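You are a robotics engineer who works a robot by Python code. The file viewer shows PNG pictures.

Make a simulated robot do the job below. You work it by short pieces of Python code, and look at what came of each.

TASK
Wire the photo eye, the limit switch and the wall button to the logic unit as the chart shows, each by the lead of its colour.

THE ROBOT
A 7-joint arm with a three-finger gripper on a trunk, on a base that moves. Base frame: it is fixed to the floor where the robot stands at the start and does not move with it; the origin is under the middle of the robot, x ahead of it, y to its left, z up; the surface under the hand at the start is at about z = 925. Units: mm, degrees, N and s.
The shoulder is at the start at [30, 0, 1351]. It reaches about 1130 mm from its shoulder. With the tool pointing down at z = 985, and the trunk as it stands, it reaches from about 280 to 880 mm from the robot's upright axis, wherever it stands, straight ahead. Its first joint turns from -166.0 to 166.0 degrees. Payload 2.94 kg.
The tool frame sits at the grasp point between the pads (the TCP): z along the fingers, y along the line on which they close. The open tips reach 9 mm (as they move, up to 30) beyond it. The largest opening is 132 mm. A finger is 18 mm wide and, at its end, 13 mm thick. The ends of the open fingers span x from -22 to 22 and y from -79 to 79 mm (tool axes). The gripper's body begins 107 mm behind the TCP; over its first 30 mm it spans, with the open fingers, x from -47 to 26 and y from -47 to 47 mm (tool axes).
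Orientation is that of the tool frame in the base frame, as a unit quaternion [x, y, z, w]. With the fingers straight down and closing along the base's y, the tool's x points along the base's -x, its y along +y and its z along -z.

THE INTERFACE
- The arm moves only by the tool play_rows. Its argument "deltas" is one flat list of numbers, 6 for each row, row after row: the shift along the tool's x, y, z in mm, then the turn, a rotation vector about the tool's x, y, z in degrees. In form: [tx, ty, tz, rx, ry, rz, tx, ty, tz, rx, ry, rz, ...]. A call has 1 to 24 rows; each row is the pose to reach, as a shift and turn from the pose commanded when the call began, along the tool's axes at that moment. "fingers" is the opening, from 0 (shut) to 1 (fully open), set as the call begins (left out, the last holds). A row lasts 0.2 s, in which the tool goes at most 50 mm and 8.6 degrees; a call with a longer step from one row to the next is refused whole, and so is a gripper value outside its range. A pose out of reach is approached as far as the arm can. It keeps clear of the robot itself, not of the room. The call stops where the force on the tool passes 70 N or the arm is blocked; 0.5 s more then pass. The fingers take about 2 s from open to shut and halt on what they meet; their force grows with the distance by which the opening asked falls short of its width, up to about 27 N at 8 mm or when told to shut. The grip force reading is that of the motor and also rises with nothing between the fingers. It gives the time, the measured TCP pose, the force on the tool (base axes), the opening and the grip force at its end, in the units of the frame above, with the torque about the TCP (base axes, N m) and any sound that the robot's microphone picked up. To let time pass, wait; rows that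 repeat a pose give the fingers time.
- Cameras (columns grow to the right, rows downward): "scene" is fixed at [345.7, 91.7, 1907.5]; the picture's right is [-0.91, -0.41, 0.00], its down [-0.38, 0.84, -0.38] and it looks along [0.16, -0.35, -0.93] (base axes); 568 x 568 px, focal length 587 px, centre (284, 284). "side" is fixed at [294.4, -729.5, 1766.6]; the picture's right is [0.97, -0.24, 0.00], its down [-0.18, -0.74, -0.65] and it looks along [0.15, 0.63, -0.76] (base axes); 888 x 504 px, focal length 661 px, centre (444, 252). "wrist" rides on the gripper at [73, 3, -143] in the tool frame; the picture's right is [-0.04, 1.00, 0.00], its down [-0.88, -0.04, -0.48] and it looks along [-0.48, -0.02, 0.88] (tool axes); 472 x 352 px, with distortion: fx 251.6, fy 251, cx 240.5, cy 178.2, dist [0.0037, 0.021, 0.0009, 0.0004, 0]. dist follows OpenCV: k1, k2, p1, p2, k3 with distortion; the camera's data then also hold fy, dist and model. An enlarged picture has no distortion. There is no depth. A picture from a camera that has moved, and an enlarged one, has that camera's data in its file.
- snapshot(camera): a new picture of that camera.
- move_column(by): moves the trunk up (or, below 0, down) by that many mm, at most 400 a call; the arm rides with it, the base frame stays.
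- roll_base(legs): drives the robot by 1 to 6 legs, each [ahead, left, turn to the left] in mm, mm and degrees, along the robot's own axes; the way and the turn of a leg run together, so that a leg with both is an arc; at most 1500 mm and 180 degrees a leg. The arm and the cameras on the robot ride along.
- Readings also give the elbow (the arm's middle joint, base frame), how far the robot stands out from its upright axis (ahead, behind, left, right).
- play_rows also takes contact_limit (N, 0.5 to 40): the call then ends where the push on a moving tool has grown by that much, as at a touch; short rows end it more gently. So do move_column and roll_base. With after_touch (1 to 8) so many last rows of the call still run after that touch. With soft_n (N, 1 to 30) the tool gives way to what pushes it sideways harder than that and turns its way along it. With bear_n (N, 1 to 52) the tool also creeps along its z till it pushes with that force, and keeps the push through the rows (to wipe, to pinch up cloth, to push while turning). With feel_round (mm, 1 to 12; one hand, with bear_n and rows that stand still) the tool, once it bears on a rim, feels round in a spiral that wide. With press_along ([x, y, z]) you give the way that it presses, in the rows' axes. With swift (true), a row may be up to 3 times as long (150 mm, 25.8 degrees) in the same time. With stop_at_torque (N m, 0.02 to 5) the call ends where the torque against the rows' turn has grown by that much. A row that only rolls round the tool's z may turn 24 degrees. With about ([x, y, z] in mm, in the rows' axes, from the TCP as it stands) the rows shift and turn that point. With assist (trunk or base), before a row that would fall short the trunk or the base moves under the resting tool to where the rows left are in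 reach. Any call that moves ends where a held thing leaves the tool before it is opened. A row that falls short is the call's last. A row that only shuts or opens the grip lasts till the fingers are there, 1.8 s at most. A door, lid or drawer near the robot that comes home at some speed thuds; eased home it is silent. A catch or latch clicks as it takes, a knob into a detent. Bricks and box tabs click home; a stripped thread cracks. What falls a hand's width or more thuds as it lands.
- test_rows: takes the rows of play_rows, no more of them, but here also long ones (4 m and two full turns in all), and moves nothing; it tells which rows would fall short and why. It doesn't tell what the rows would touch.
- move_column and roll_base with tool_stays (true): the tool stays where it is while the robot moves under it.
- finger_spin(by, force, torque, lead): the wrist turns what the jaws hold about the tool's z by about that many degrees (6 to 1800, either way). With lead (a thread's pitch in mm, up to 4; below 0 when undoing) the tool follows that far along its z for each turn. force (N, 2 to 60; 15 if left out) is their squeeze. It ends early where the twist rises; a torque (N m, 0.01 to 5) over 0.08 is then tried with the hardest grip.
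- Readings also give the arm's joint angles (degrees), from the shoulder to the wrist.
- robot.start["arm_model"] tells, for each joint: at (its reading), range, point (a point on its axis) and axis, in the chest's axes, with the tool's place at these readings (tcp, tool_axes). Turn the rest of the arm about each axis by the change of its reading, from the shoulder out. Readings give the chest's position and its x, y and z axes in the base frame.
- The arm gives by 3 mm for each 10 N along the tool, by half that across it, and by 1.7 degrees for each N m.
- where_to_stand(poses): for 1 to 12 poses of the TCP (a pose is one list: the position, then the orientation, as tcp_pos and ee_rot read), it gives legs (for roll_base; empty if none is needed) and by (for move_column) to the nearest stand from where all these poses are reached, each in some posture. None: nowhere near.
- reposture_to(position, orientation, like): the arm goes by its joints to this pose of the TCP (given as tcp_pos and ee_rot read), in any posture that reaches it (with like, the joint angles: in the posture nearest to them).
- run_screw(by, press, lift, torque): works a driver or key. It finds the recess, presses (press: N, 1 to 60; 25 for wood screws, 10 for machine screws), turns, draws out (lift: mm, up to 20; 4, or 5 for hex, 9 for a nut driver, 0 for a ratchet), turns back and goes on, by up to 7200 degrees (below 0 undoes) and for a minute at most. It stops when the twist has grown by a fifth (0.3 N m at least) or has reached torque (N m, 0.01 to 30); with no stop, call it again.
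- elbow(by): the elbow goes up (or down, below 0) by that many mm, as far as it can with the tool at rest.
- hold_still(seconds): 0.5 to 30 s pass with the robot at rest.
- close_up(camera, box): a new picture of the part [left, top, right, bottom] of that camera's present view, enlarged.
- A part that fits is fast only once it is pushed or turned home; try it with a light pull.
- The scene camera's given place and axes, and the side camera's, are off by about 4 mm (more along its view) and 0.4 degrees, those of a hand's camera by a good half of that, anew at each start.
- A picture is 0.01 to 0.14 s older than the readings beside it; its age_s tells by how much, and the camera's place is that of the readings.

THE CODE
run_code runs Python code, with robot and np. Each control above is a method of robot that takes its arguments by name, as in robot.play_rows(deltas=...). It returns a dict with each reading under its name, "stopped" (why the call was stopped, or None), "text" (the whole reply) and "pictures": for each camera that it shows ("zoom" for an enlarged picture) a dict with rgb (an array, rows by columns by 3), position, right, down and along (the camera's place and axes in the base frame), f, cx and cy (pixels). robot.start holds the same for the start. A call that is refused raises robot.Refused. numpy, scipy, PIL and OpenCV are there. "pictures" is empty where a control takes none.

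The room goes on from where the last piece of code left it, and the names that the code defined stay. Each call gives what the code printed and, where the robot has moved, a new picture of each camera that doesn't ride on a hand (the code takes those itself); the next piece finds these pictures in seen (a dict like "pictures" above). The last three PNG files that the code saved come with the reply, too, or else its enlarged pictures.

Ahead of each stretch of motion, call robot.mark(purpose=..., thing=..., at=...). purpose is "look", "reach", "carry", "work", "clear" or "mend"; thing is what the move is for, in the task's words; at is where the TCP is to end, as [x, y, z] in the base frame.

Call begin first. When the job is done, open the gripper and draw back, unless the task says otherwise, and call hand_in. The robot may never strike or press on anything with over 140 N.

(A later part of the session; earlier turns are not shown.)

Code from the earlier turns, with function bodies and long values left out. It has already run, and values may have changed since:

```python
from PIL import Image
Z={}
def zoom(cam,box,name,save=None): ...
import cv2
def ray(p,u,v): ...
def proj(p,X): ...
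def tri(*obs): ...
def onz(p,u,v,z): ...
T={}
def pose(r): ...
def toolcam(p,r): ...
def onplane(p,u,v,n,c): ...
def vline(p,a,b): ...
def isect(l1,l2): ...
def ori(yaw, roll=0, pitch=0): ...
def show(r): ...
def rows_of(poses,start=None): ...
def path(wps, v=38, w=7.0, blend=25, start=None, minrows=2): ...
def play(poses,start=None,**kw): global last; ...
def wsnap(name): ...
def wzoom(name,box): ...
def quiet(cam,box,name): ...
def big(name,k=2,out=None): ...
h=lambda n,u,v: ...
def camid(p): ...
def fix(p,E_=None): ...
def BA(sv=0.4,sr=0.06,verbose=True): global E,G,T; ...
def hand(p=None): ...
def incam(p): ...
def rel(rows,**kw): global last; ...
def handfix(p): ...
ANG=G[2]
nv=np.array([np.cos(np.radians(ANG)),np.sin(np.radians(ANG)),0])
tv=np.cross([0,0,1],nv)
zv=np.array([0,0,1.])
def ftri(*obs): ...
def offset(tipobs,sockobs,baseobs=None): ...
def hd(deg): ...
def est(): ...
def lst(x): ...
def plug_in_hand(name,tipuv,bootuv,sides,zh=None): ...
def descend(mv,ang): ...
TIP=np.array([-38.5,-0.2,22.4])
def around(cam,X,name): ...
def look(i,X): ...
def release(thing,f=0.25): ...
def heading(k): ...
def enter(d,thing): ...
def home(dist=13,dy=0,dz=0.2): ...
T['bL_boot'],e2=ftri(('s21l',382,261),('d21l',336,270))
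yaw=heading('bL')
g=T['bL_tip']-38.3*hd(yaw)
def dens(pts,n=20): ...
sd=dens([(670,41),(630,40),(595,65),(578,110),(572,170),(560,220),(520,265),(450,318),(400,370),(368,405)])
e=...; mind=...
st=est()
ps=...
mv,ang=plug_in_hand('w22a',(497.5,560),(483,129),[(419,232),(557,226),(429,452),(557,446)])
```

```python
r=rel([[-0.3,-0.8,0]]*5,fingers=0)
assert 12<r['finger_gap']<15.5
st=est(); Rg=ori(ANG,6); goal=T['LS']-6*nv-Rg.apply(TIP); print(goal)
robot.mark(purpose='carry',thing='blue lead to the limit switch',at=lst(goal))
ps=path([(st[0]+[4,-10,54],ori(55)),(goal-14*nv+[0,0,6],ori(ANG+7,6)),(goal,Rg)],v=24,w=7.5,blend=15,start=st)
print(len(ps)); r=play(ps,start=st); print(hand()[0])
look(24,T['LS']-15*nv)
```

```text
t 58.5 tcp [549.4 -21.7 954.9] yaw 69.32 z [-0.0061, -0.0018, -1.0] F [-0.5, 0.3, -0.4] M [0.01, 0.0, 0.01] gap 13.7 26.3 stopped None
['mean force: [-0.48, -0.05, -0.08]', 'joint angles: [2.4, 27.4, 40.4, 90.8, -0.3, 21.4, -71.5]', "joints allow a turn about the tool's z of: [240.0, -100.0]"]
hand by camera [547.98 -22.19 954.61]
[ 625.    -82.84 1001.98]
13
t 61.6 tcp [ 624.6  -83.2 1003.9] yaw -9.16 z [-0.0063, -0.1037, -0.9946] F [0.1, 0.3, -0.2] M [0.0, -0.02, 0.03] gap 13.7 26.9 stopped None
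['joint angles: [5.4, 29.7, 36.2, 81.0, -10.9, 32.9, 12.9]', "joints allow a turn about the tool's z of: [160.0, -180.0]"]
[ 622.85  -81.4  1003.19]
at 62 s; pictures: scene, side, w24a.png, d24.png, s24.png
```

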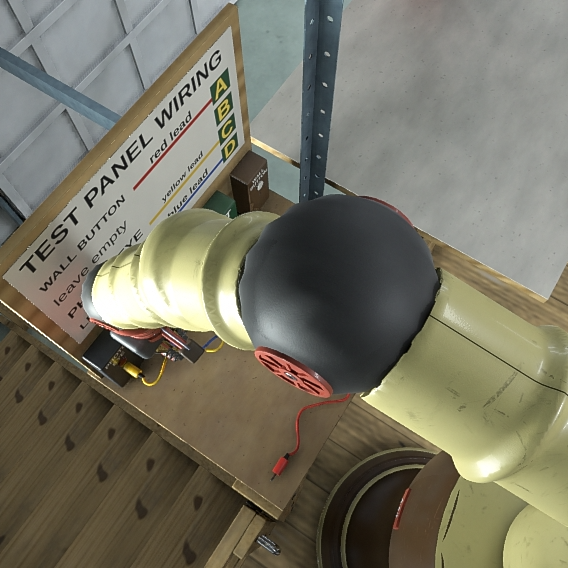

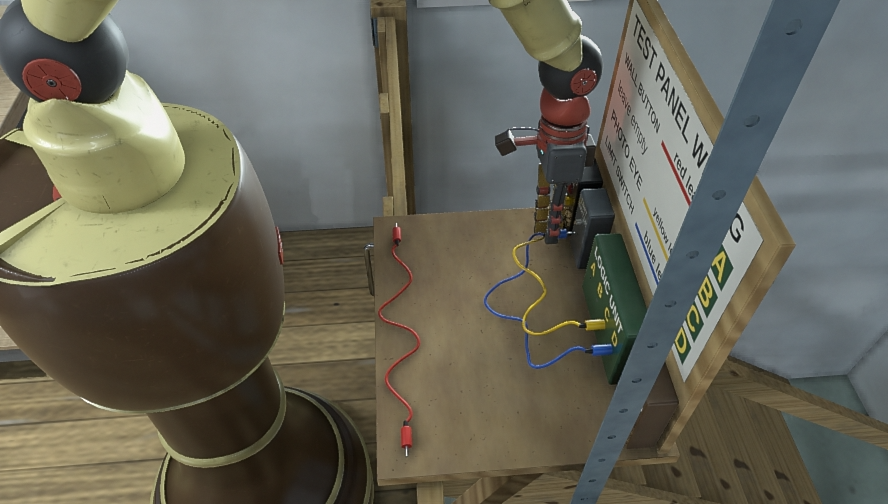

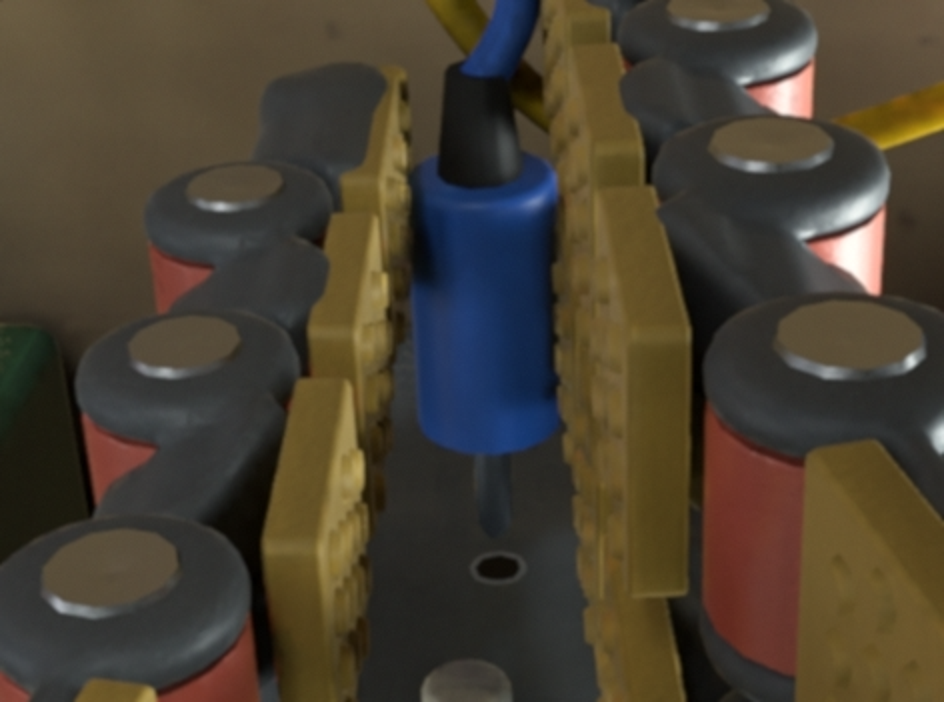

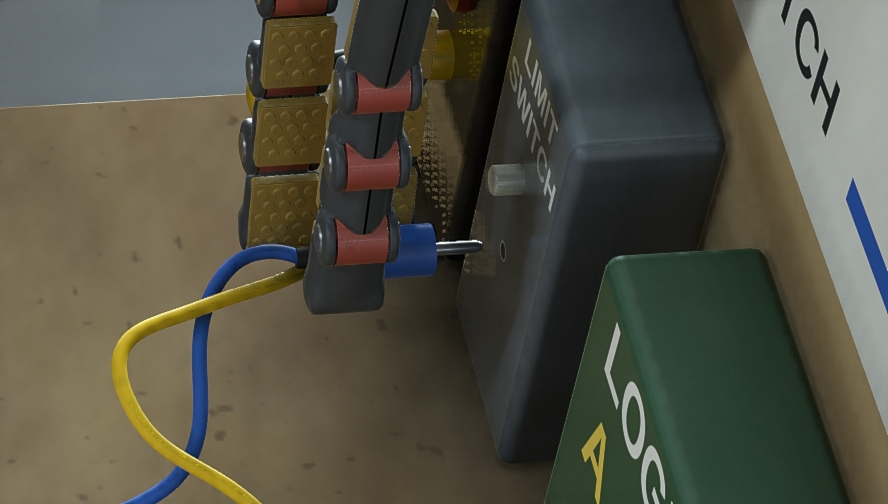

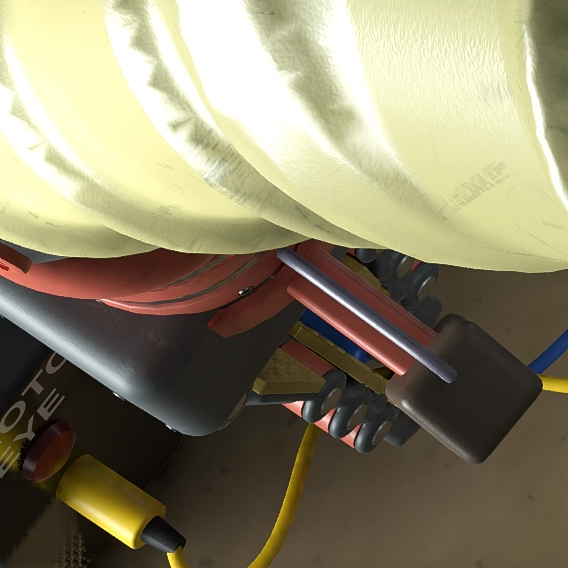

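```python
d=offset([('d24',482.5,245.5),h('w24a',495,536)],[('d24',503,251.5),h('w24a',498,568)])
enter(d-[0,0,0.4],'blue lead into the limit switch')
look(25,T['LS']-15*nv)
```

```text
res [0.05, 0.05] [0.04, 0.04] sock [669.   -91.58 978.37] offset n,t,z [ 5.94 -0.19 -2.71] tool [-5.91  0.1   2.77] tip in tool [-41.01  -0.17  22.68]
t 63.6 tcp [ 636.3  -85.3 1000.8] yaw -9.04 z [-0.0062, -0.1036, -0.9946] F [-3.1, 0.4, 2.1] M [0.03, 0.01, 0.0] gap 13.7 26.7 stopped None
['joint angles: [5.5, 31.7, 35.3, 78.9, -10.5, 34.1, 12.2]', "joints allow a turn about the tool's z of: [160.0, -180.0]"]
hand by camera [ 635.85  -84.53 1000.22]
at 64 s; pictures: scene, side, w25a.png, d25.png, s25.png
```

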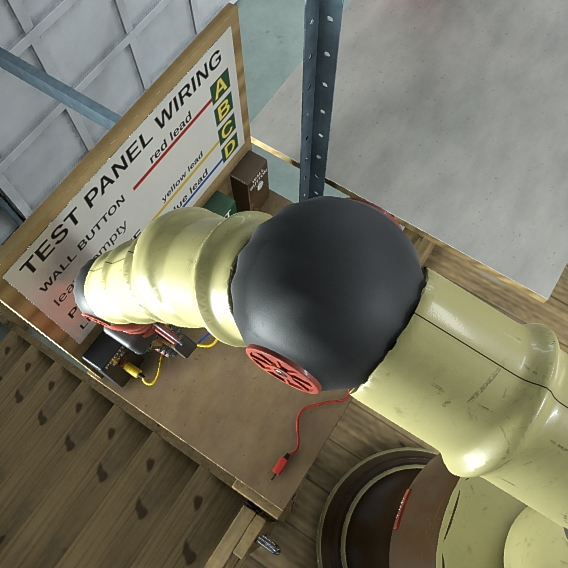

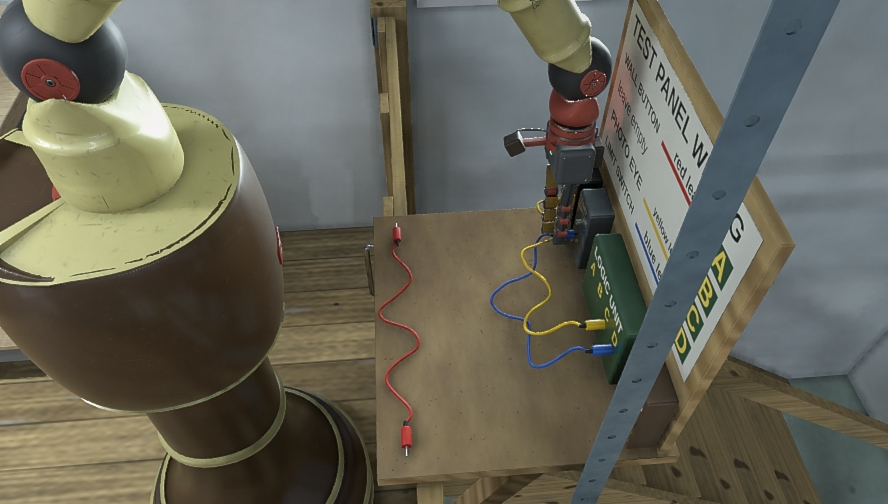

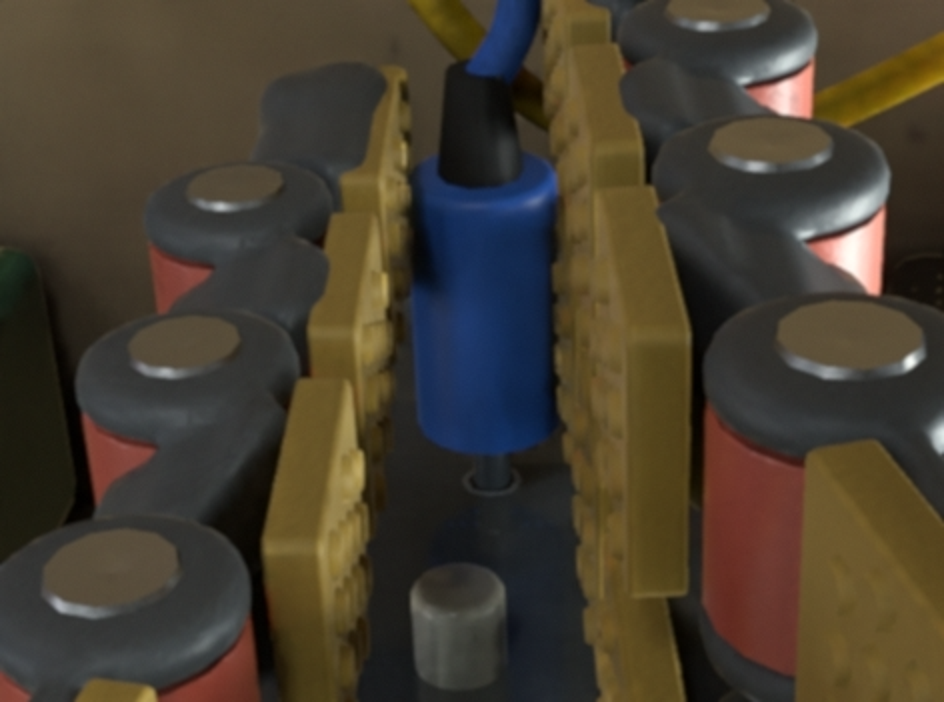

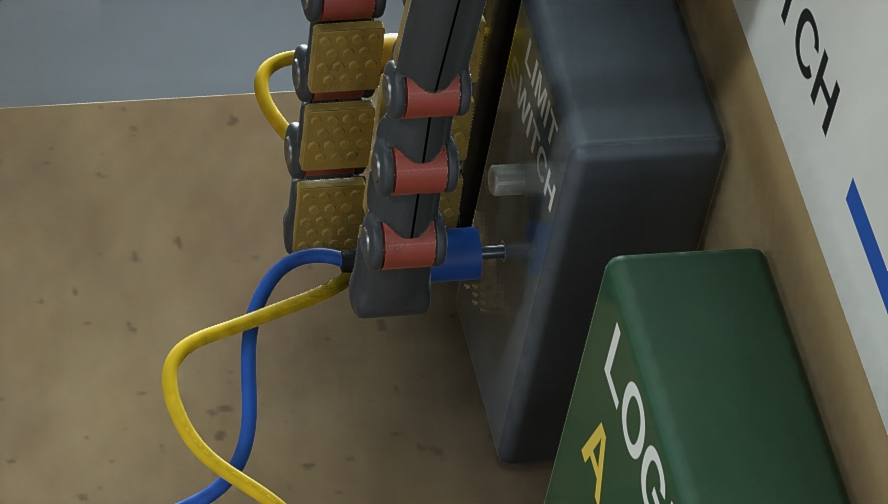

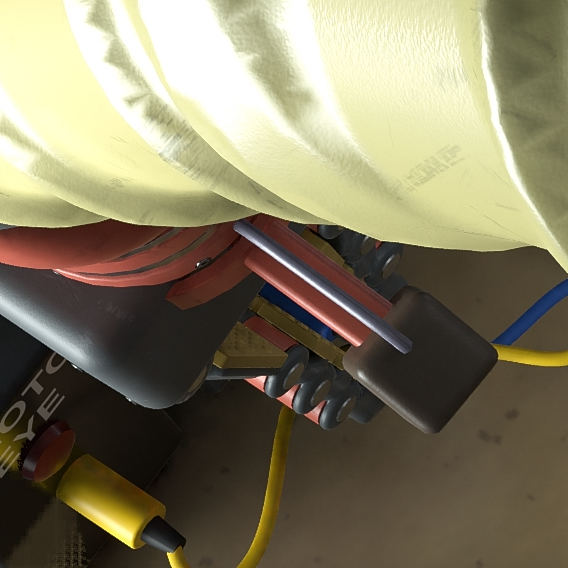

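```python
home(11.5,0,-0.9)
look(26,T['LS']-15*nv)
zoom('scene',[235,420,330,515],'s26r')
```

```text
t 64.8 tcp [ 645.3  -85.4 1002.2] yaw -9.08 z [-0.0162, -0.103, -0.9946] F [-10.7, 2.4, 2.8] M [-0.01, 0.2, 0.03] gap 13.7 26.9 stopped None
['joint angles: [5.6, 33.2, 34.4, 77.1, -9.9, 35.9, 11.6]', "joints allow a turn about the tool's z of: [160.0, -180.0]", 'heard: snap']
hand by camera [ 644.85  -86.17 1001.23]
t 65.8 tcp [ 645.   -85.4 1001.9] yaw -8.92 z [-0.004, -0.1018, -0.9948] F [2.9, 0.1, -2.0] M [0.05, 0.01, 0.04] gap 13.7 26.2 stopped None
['joint angles: [5.5, 32.2, 34.9, 78.1, -10.3, 34.5, 12.0]', "joints allow a turn about the tool's z of: [160.0, -180.0]"]
hand by camera [ 642.99  -84.75 1000.83]
at 66 s; pictures: scene, side, d26.png, s26.png, s26r.png
```

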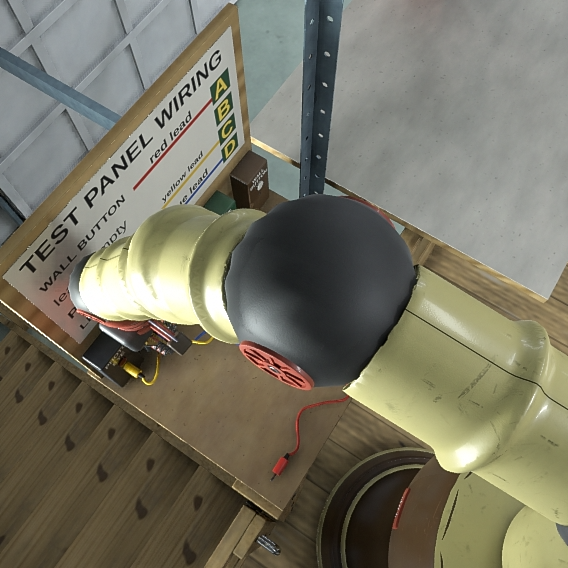

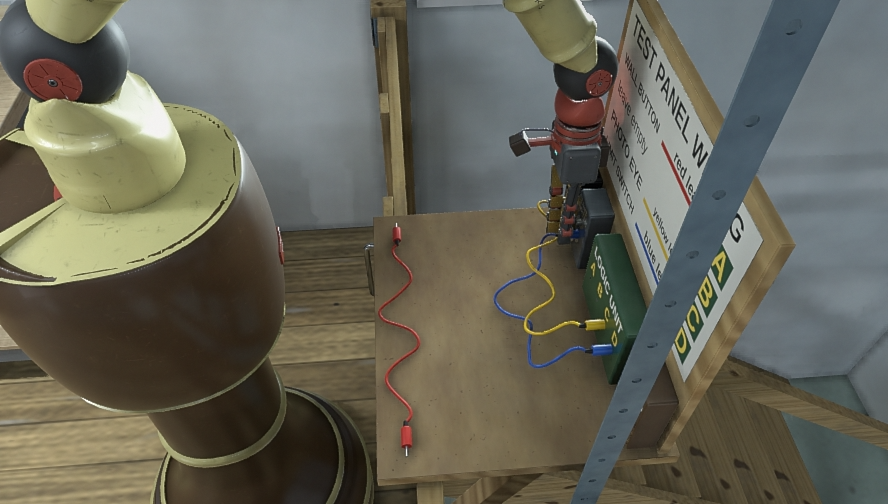

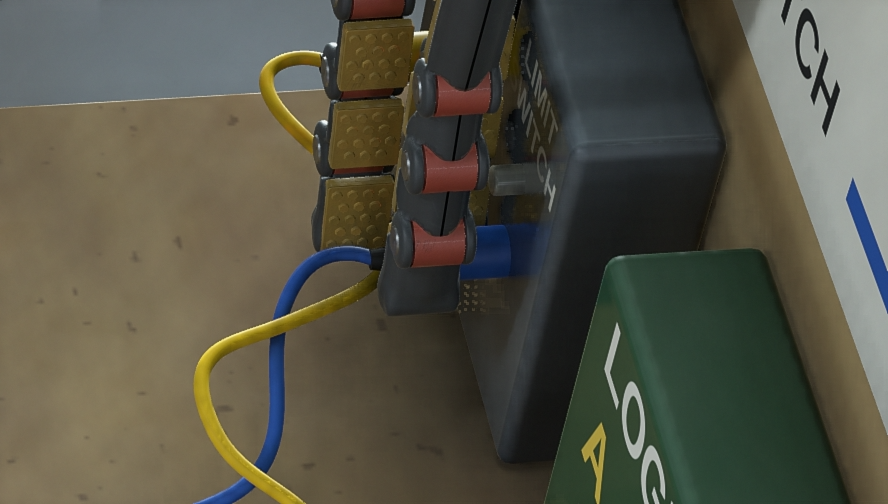

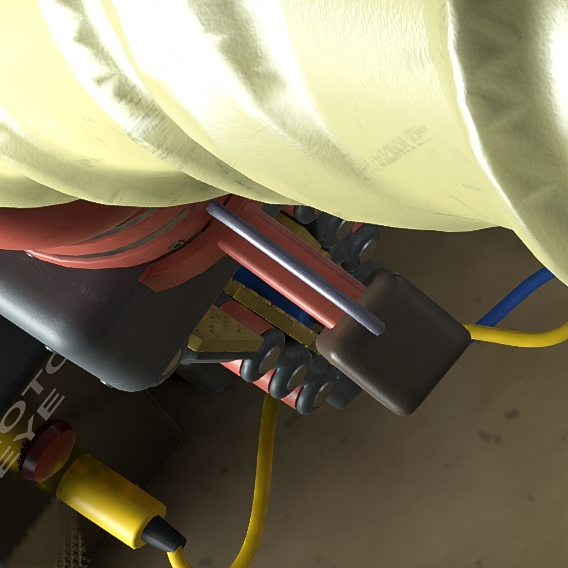

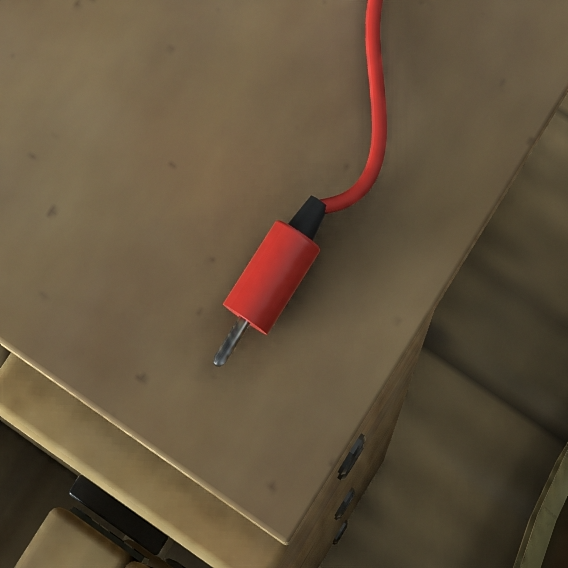

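```python
T['rL_tip']=onz(fix(Z['s26r']),216.5,365,932.3); T['rL_boot']=onz(fix(Z['s26r']),319,201,932.3)
yaw=heading('rL'); g=T['rL_tip']-38.3*hd(yaw); g[2]=954.6; print(yaw,g)
release('blue lead in the limit switch',0.22)
robot.mark(purpose='reach',thing='red lead, left plug',at=lst(g))
st=est()
ps=path([(st[0]-40*nv+5*tv+[0,0,12],ori(2,4)),(g+[10,-4,64],ori(yaw-3)),(g+[0,0,22],ori(yaw))],v=36,w=7.5,blend=24,start=st)
print(len(ps)); r=play(ps,start=st); print(hand()[0],g)
quiet('wrist',[180,115,300,205],'w27a'); big('w27a')
around('side',g-[0,0,10],'d27'); around('side',T['LS']-25*nv+25*tv,'d27b')
```

```text
81.26268224779916 [389.97   5.1  954.6 ]
t 68.3 tcp [ 633.   -82.9 1024.6] yaw -9.07 z [-0.0145, -0.1071, -0.9941] F [-0.4, 0.4, -0.5] M [0.03, 0.01, 0.0] gap 29.0 0.1 stopped None
['joint angles: [5.2, 29.2, 34.8, 80.3, -10.4, 36.0, 12.3]', "joints allow a turn about the tool's z of: [160.0, -180.0]"]
hand by camera [ 632.15  -81.26 1023.14]
15
t 71.8 tcp [390.6   4.5 977.5] yaw 81.08 z [0.0028, -0.0002, -1.0] F [-0.1, -0.3, 0.2] M [0.01, 0.03, 0.01] gap 29.0 0.1 stopped None
['joint angles: [-0.6, 10.4, 48.7, 112.4, 1.1, 8.1, -81.7]', "joints allow a turn about the tool's z of: [360.0, -90.0]"]
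[390.85   3.75 976.55] [389.97   5.1  954.6 ]
at 72 s; pictures: scene, side, w27a.png, d27.png, d27b.png
```

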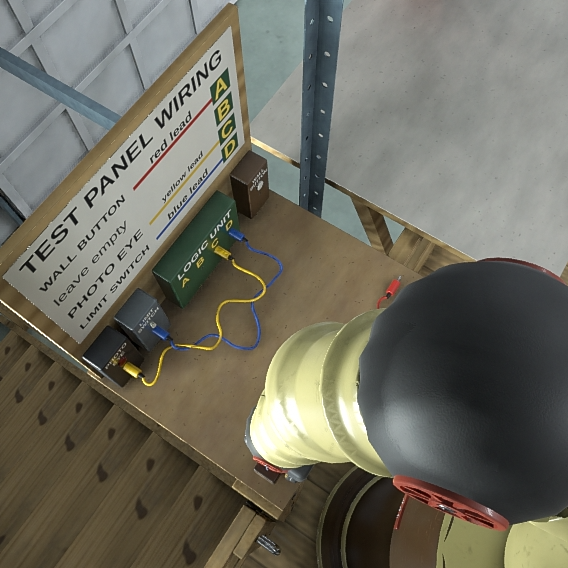

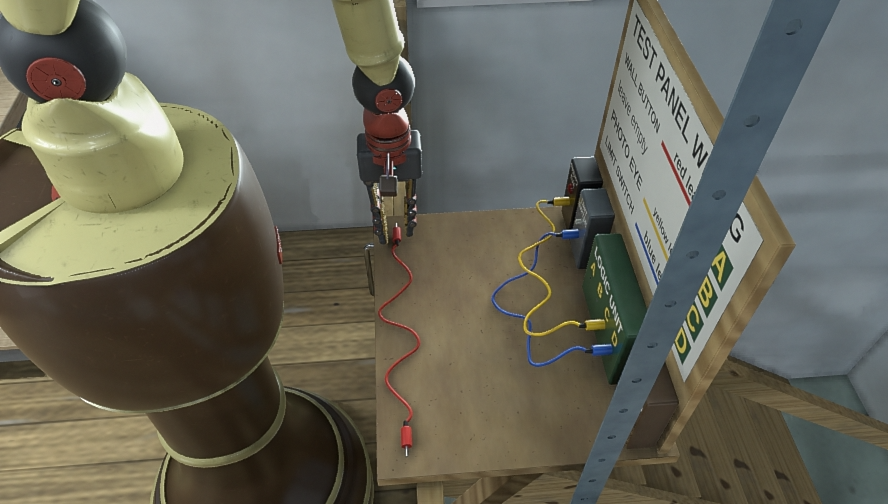

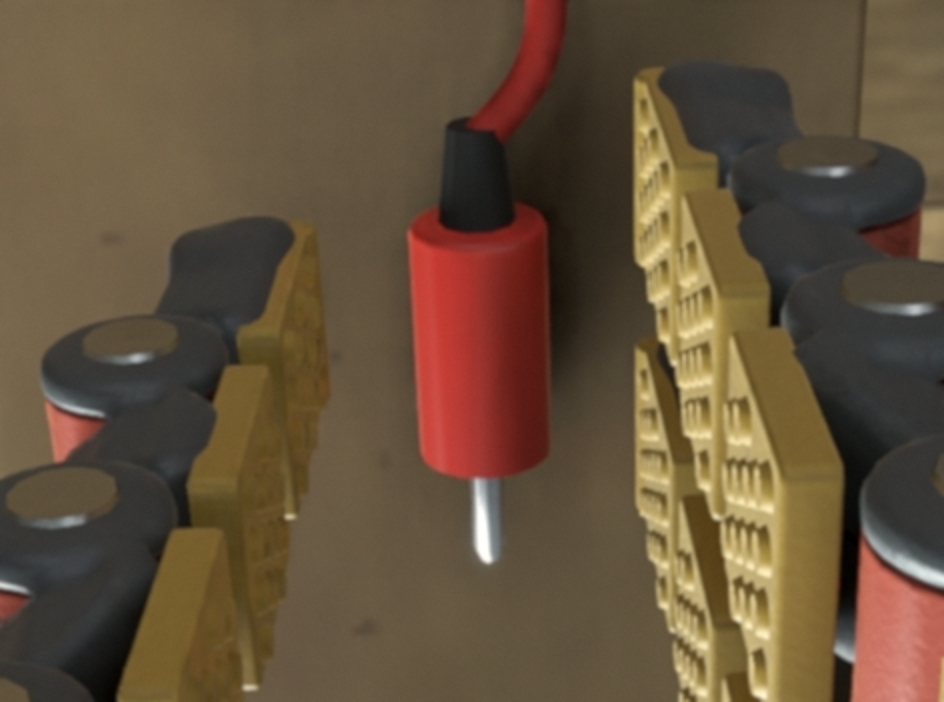

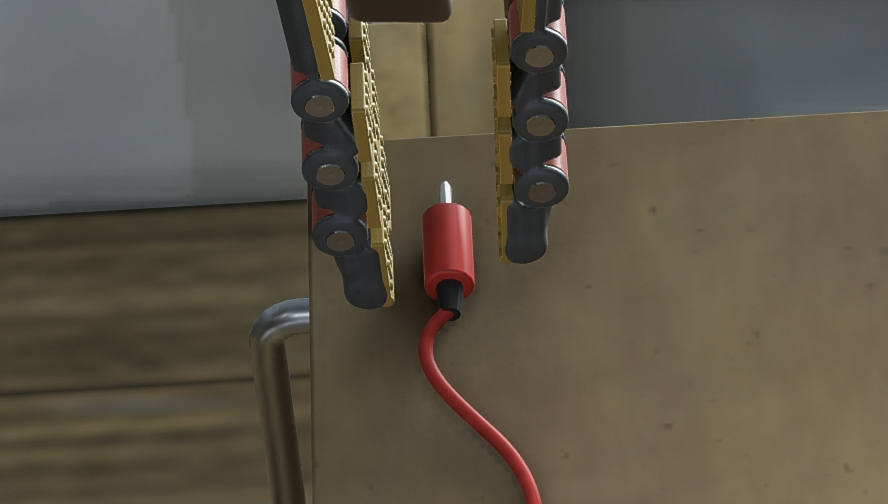

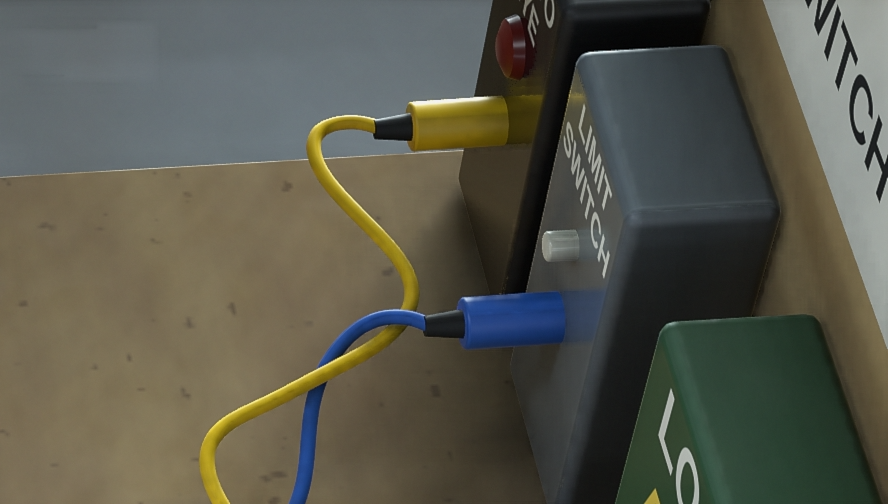

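```python
mv,ang=plug_in_hand('w27a',(488,562),(474,129),[(409,231),(548,225),(421,453),(549,447)])
assert np.abs(mv[:2]).max()<5 and 20<mv[2]<24
descend(mv-[0.6,0,0.2],ang*.5)
quiet('wrist',[180,115,300,205],'w28a'); big('w28a')
```

```text
zh 976.5226607634308 tip [-38.14  -0.6   44.23] boot [11.82 -0.01 44.22] len 49.96781992987087 w 14.205245209425916 13.877701976697441 rear [ 1.37 -0.01 44.22] front [-24.09  -0.37  44.23] rz 0.8510163964013563
move [ 0.05 -0.03 22.23]
t 73.6 tcp [392.1   8.6 954.9] yaw 80.59 z [-0.0013, 0.0015, -1.0] F [-0.9, 1.1, 4.2] M [-0.01, 0.13, -0.02] gap 29.5 0.4 stopped None
['joint angles: [-1.0, 13.5, 50.1, 110.0, 1.1, 6.1, -80.8]', "joints allow a turn about the tool's z of: [360.0, -90.0]"]
hand by camera [392.23   7.71 953.48]
at 74 s; pictures: scene, side, w28a.png
```

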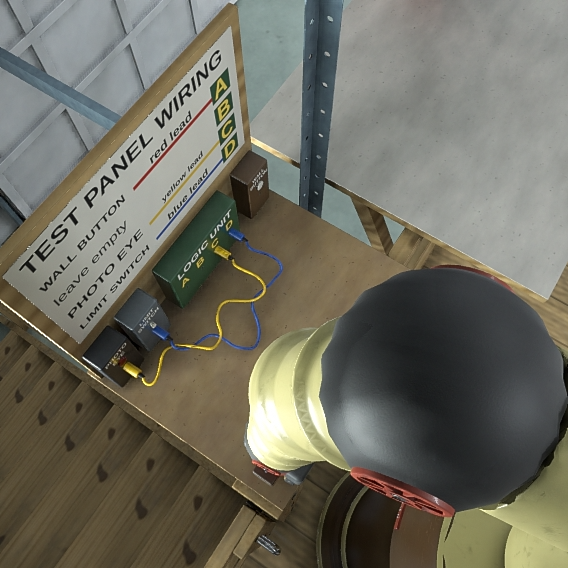

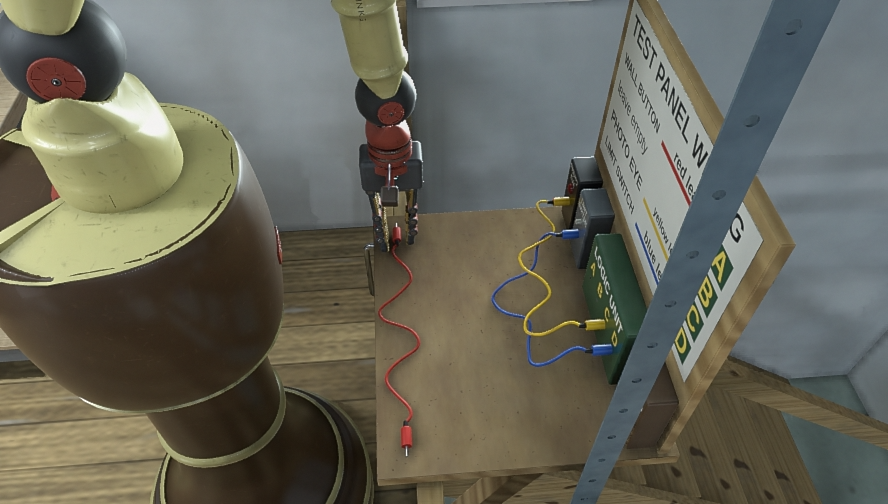

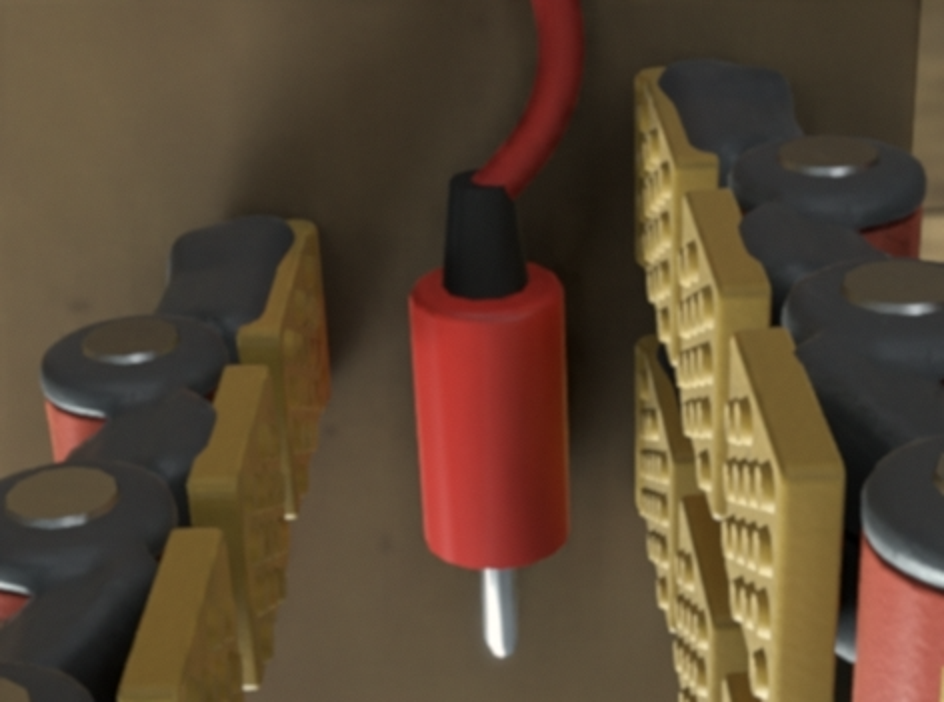

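```python
rel([[1.2,0.2,-1.4],[3.0,0.4,-1.4]])
quiet('wrist',[180,115,300,205],'w29a'); big('w29a')
```

```text
t 74.3 tcp [391.5   4.3 956.5] yaw 80.59 z [0.0015, 0.0013, -1.0] F [-0.4, -0.6, -0.5] M [0.01, -0.02, -0.02] gap 29.1 0.0 stopped None
['joint angles: [-0.4, 13.2, 50.1, 110.3, 1.3, 6.1, -81.6]', "joints allow a turn about the tool's z of: [360.0, -90.0]"]
hand by camera [389.95   3.73 955.07]
at 74 s; pictures: scene, side, w29a.png
```

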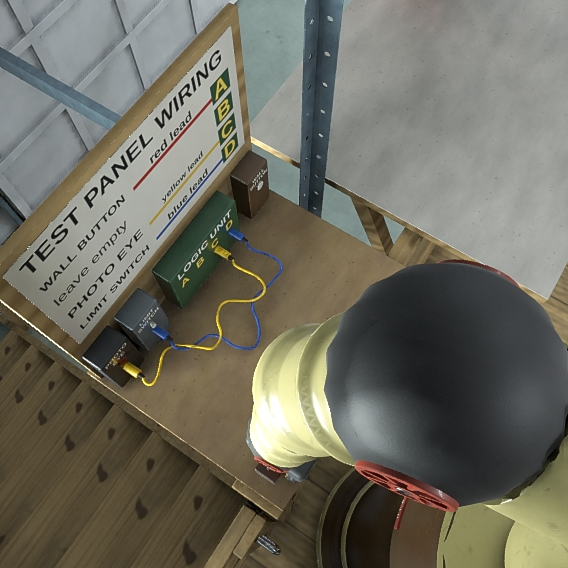

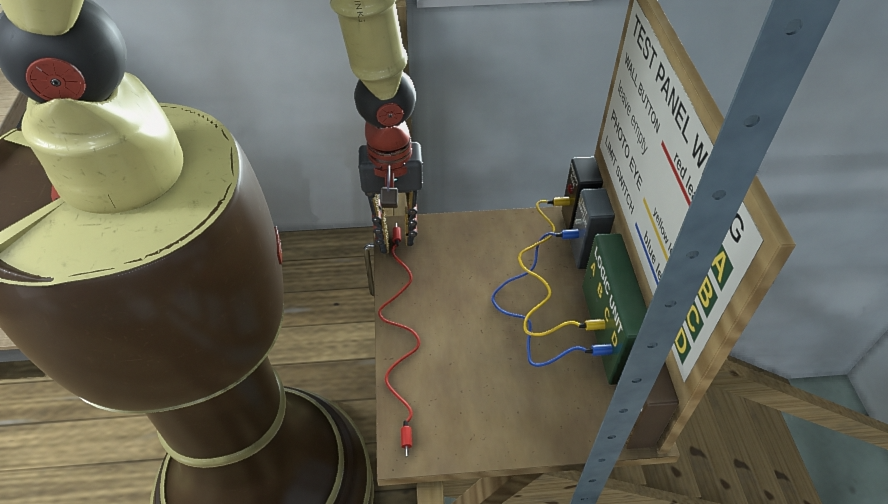

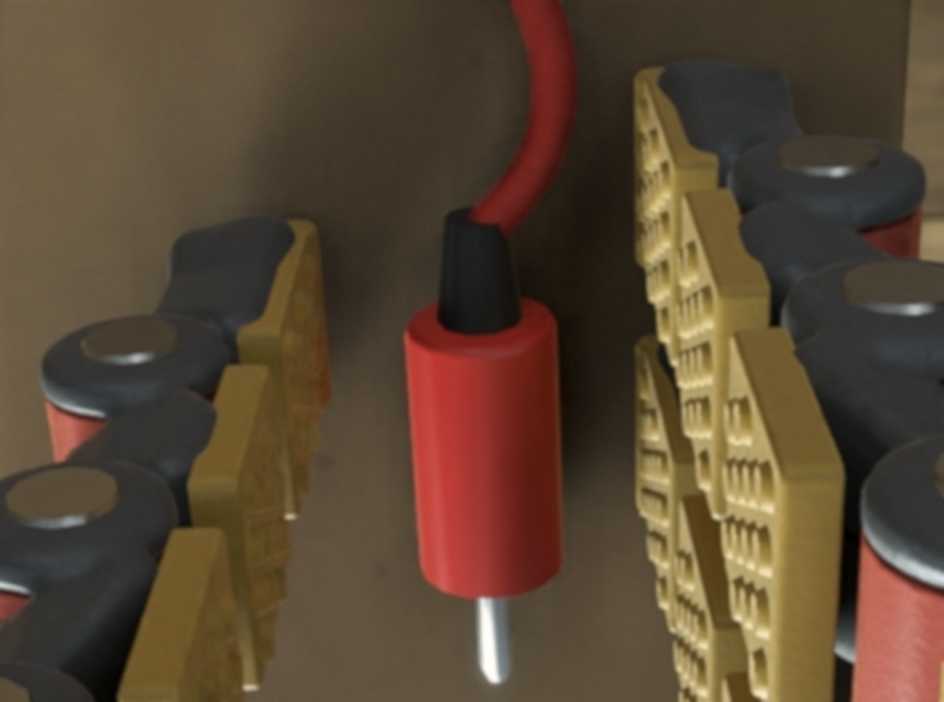

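```python
r=rel([[-0.2,0,0]]*5,fingers=0)
assert 12<r['finger_gap']<15.5
TIP=np.array([-39.3,-0.4,21.8])
st=est(); Rg=ori(ANG,0); goal=T['A']-6*nv-Rg.apply(TIP); print(goal)
robot.mark(purpose='carry',thing='red lead to logic unit A',at=lst(goal))
ps=path([(st[0]+[6,0,50],ori(75)),([510,-42,1045],ori(38)),(goal-20*nv+8*tv+[0,0,24],ori(ANG+5)),(goal,Rg)],v=28,w=7.5,blend=22,start=st)
print(len(ps)); r=play(ps,start=st); print(hand()[0])
look(30,T['A']-15*nv)
```

```text
t 76.1 tcp [391.6   4.8 956.1] yaw 80.59 z [0.0, 0.0, -1.0] F [-0.3, 0.0, -0.7] M [-0.01, 0.03, -0.01] gap 13.6 27.1 stopped None
['mean force: [-0.04, -0.29, -0.03]', 'joint angles: [-0.5, 13.3, 50.1, 110.3, 0.8, 6.1, -81.0]', "joints allow a turn about the tool's z of: [360.0, -90.0]"]
hand by camera [391.02   4.03 954.6 ]
[ 609.72 -174.12 1001.52]
16
t 80.4 tcp [ 610.7 -174.3 1003.3] yaw -8.95 z [0.0063, 0.0035, -1.0] F [0.8, 0.2, 0.5] M [0.01, 0.01, -0.01] gap 13.6 26.8 stopped None
['joint angles: [17.0, 31.7, 33.3, 81.9, 0.8, 32.6, -8.8]', "joints allow a turn about the tool's z of: [180.0, -160.0]"]
[ 609.66 -173.53 1001.75]
at 80 s; pictures: scene, side, w30a.png, d30.png, s30.png
```

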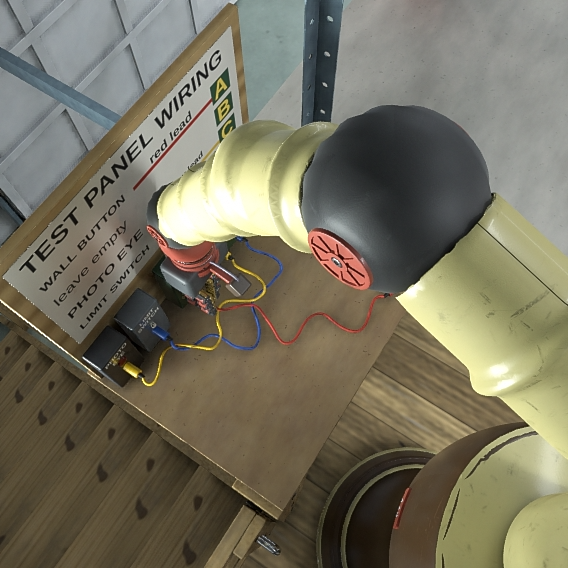

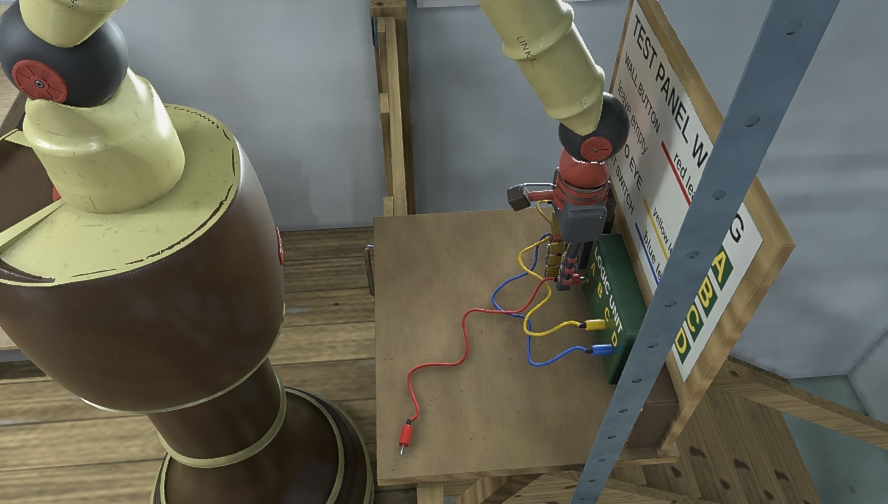

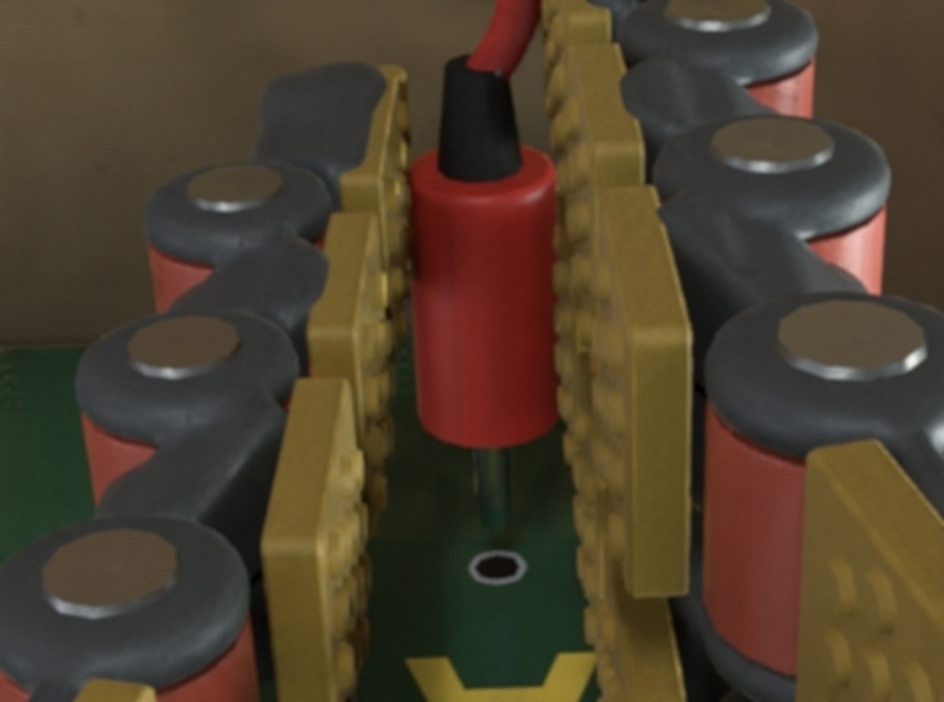

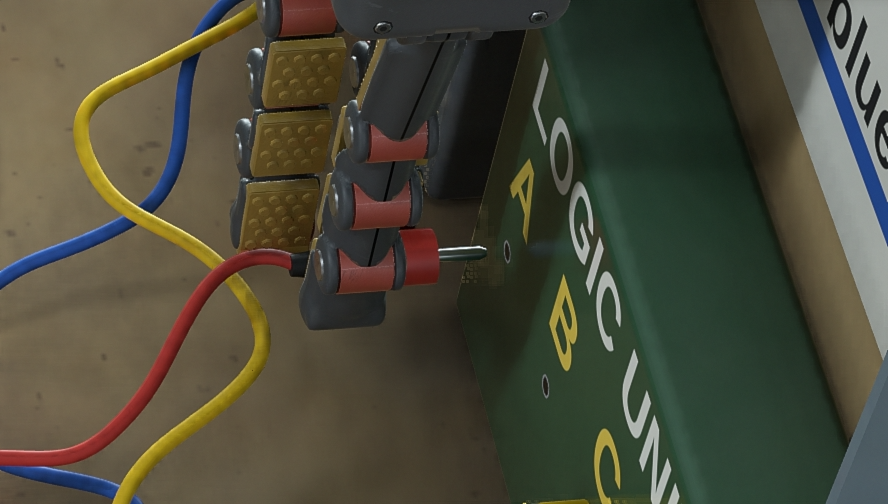

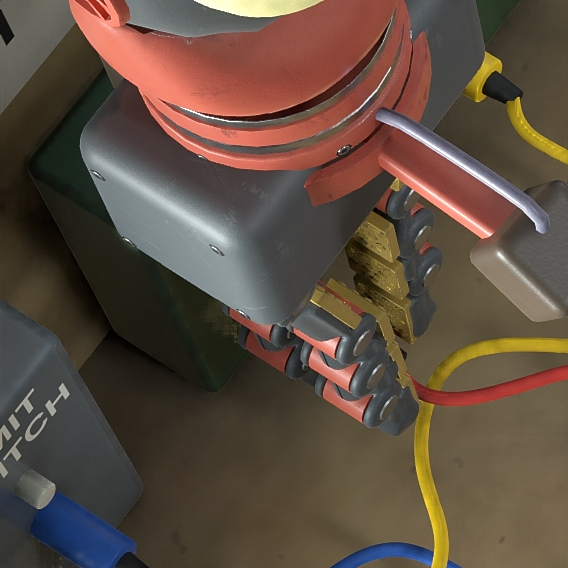

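```python
d=offset([('d30',487.5,252),h('w30a',494.5,529)],[('d30',507,252),h('w30a',497.5,567)])
r=enter(d-[0,0,0.4],'red lead into logic unit A')
F=np.array(r['ft_force'])
if not r['stopped'] and -F@nv<5.5:
    home(12.3,float(np.clip(F@tv*.25,-.5,.5)),float(np.clip(-F[2]*.35-.2,-1,.5)))
look(31,T['A']-15*nv)
zoom('side',[335,400,483,484],'d31r')
big('w31a')
```

```text
res [0.07, 0.07] [0.03, 0.03] sock [ 655.08 -180.53  978.01] offset n,t,z [ 5.18  0.13 -0.65] tool [-5.18  0.11  0.68] tip in tool [-40.65  -0.07  23.32]
t 82.1 tcp [ 619.2 -175.7 1003. ] yaw -8.83 z [0.0066, 0.0075, -0.9999] F [-3.3, 0.1, 0.3] M [0.01, 0.02, 0.02] gap 13.6 26.8 stopped None
['joint angles: [16.9, 33.0, 32.6, 80.3, 0.8, 33.7, -8.7]', "joints allow a turn about the tool's z of: [180.0, -160.0]"]
hand by camera [ 618.52 -174.63 1002.01]
t 83.8 tcp [ 630.2 -178.2 1001.7] yaw -8.83 z [-0.0035, 0.0063, -1.0] F [-9.7, 1.5, 2.5] M [0.04, 0.18, 0.03] gap 13.6 27.0 stopped None
['joint angles: [16.7, 34.8, 31.6, 78.2, 0.6, 35.5, -8.3]', "joints allow a turn about the tool's z of: [180.0, -160.0]", 'heard: snap']
hand by camera [ 629.15 -175.53 1001.02]
t 84.7 tcp [ 630.  -178.3 1001.6] yaw -8.83 z [0.0066, 0.0075, -0.9999] F [2.6, -0.6, -2.5] M [0.02, 0.03, 0.0] gap 13.6 27.1 stopped None
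['joint angles: [16.8, 33.9, 32.1, 79.2, 0.8, 34.3, -8.7]', "joints allow a turn about the tool's z of: [180.0, -160.0]"]
hand by camera [ 628.53 -174.64 1000.75]
at 85 s; pictures: scene, side, s31.png, d31r.png, w31a.png
```

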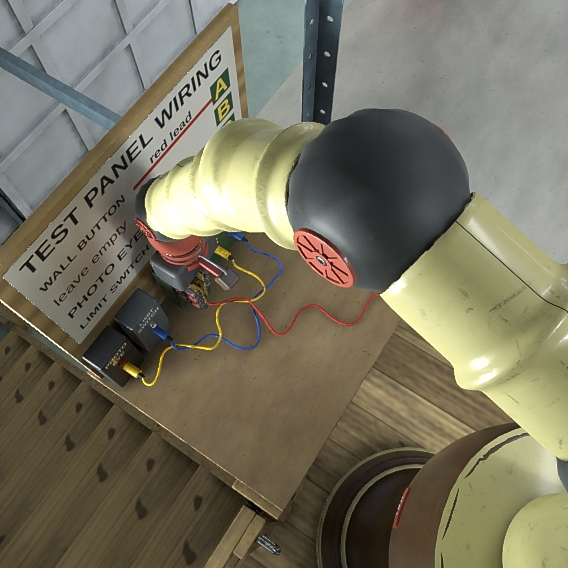

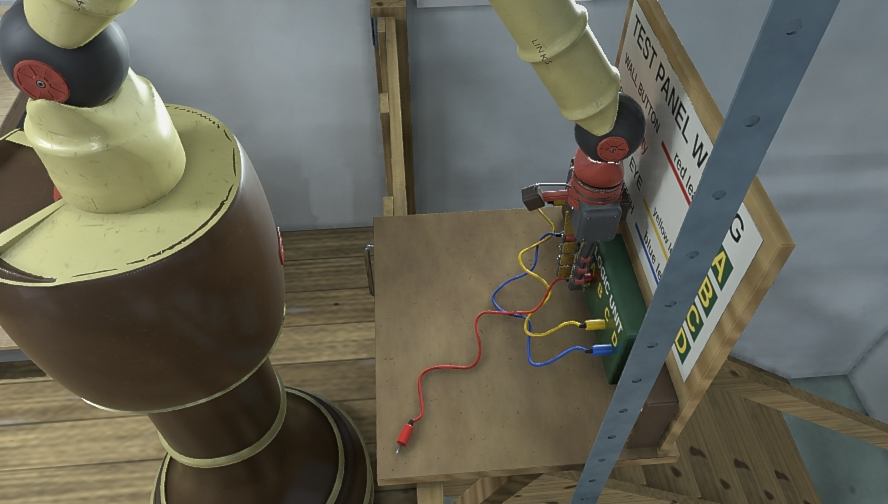

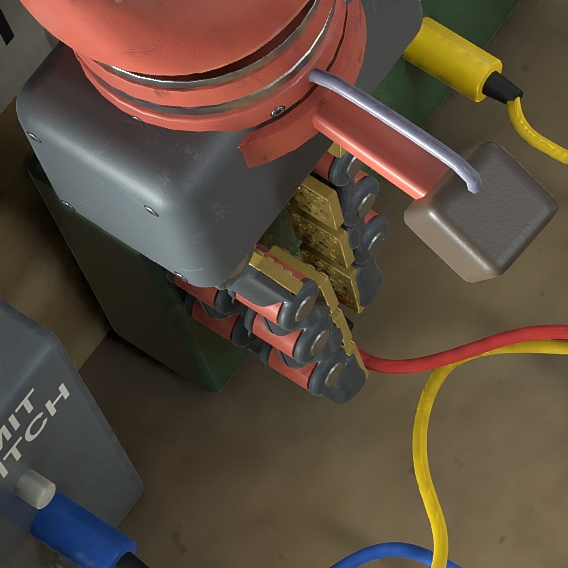

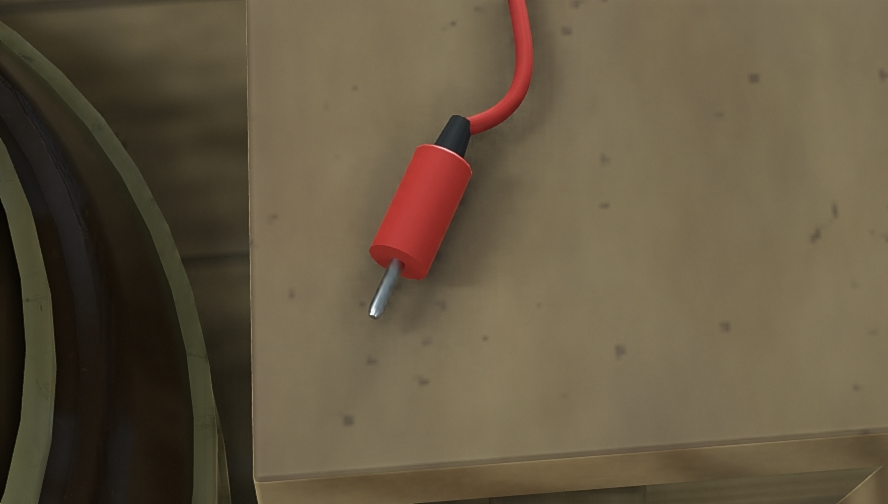

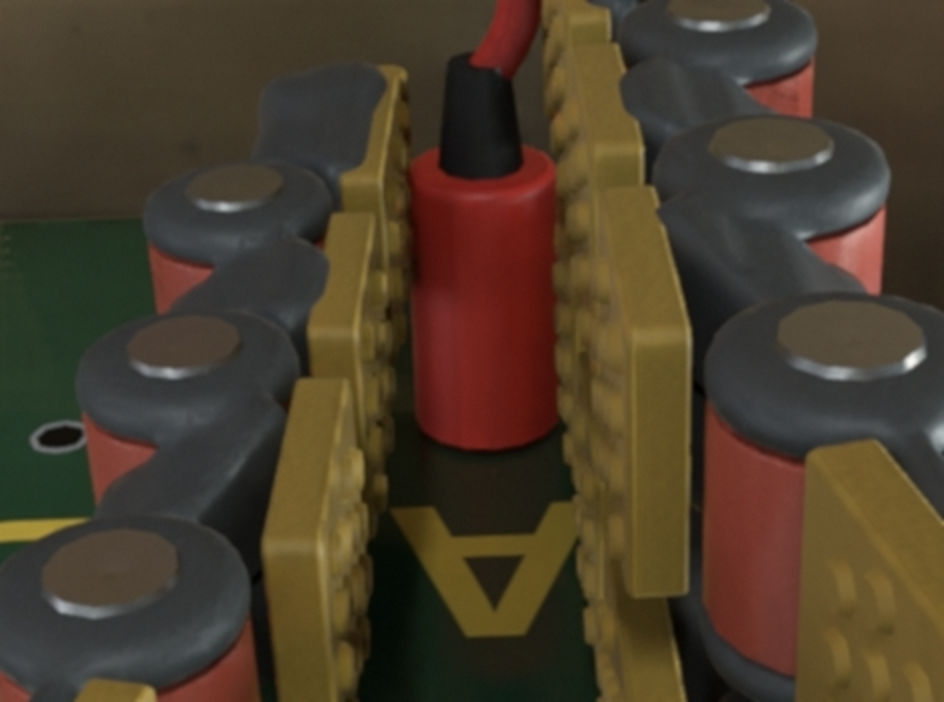

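```python
def overlay(name,k,out,k2=4,gap=0):
    p=fix(Z[name]); c=proj(p,T[k]-8*nv); l,tp=int(c[0]-100),int(c[1]-60)
    im=cv2.resize(np.ascontiguousarray(Z[name]['rgb'][tp:tp+120,l:l+200]),None,fx=k2,fy=k2,interpolation=cv2.INTER_CUBIC)
    im=(255*(im/255.)**0.7).astype(np.uint8)
    for s in (gap,gap+25.3):
        for a in np.linspace(0,2*np.pi,24,endpoint=False):
            q=(proj(p,T[k]-s*nv+7*(np.cos(a)*tv+np.sin(a)*zv))-[l,tp]+.5)*k2-.5; cv2.circle(im,(int(round(q[0])),int(round(q[1]))),1,(255,255,255),-1)
    return im
a=overlay('d31','A',0);b=overlay('d13','C',0);c=overlay('d22b','D',0);d_=overlay('d27b','LS',0)
Image.fromarray(np.vstack([np.hstack([a,b]),np.hstack([c,d_])])).save('cmp.png')
```

```text
at 85 s; pictures: cmp.png
```

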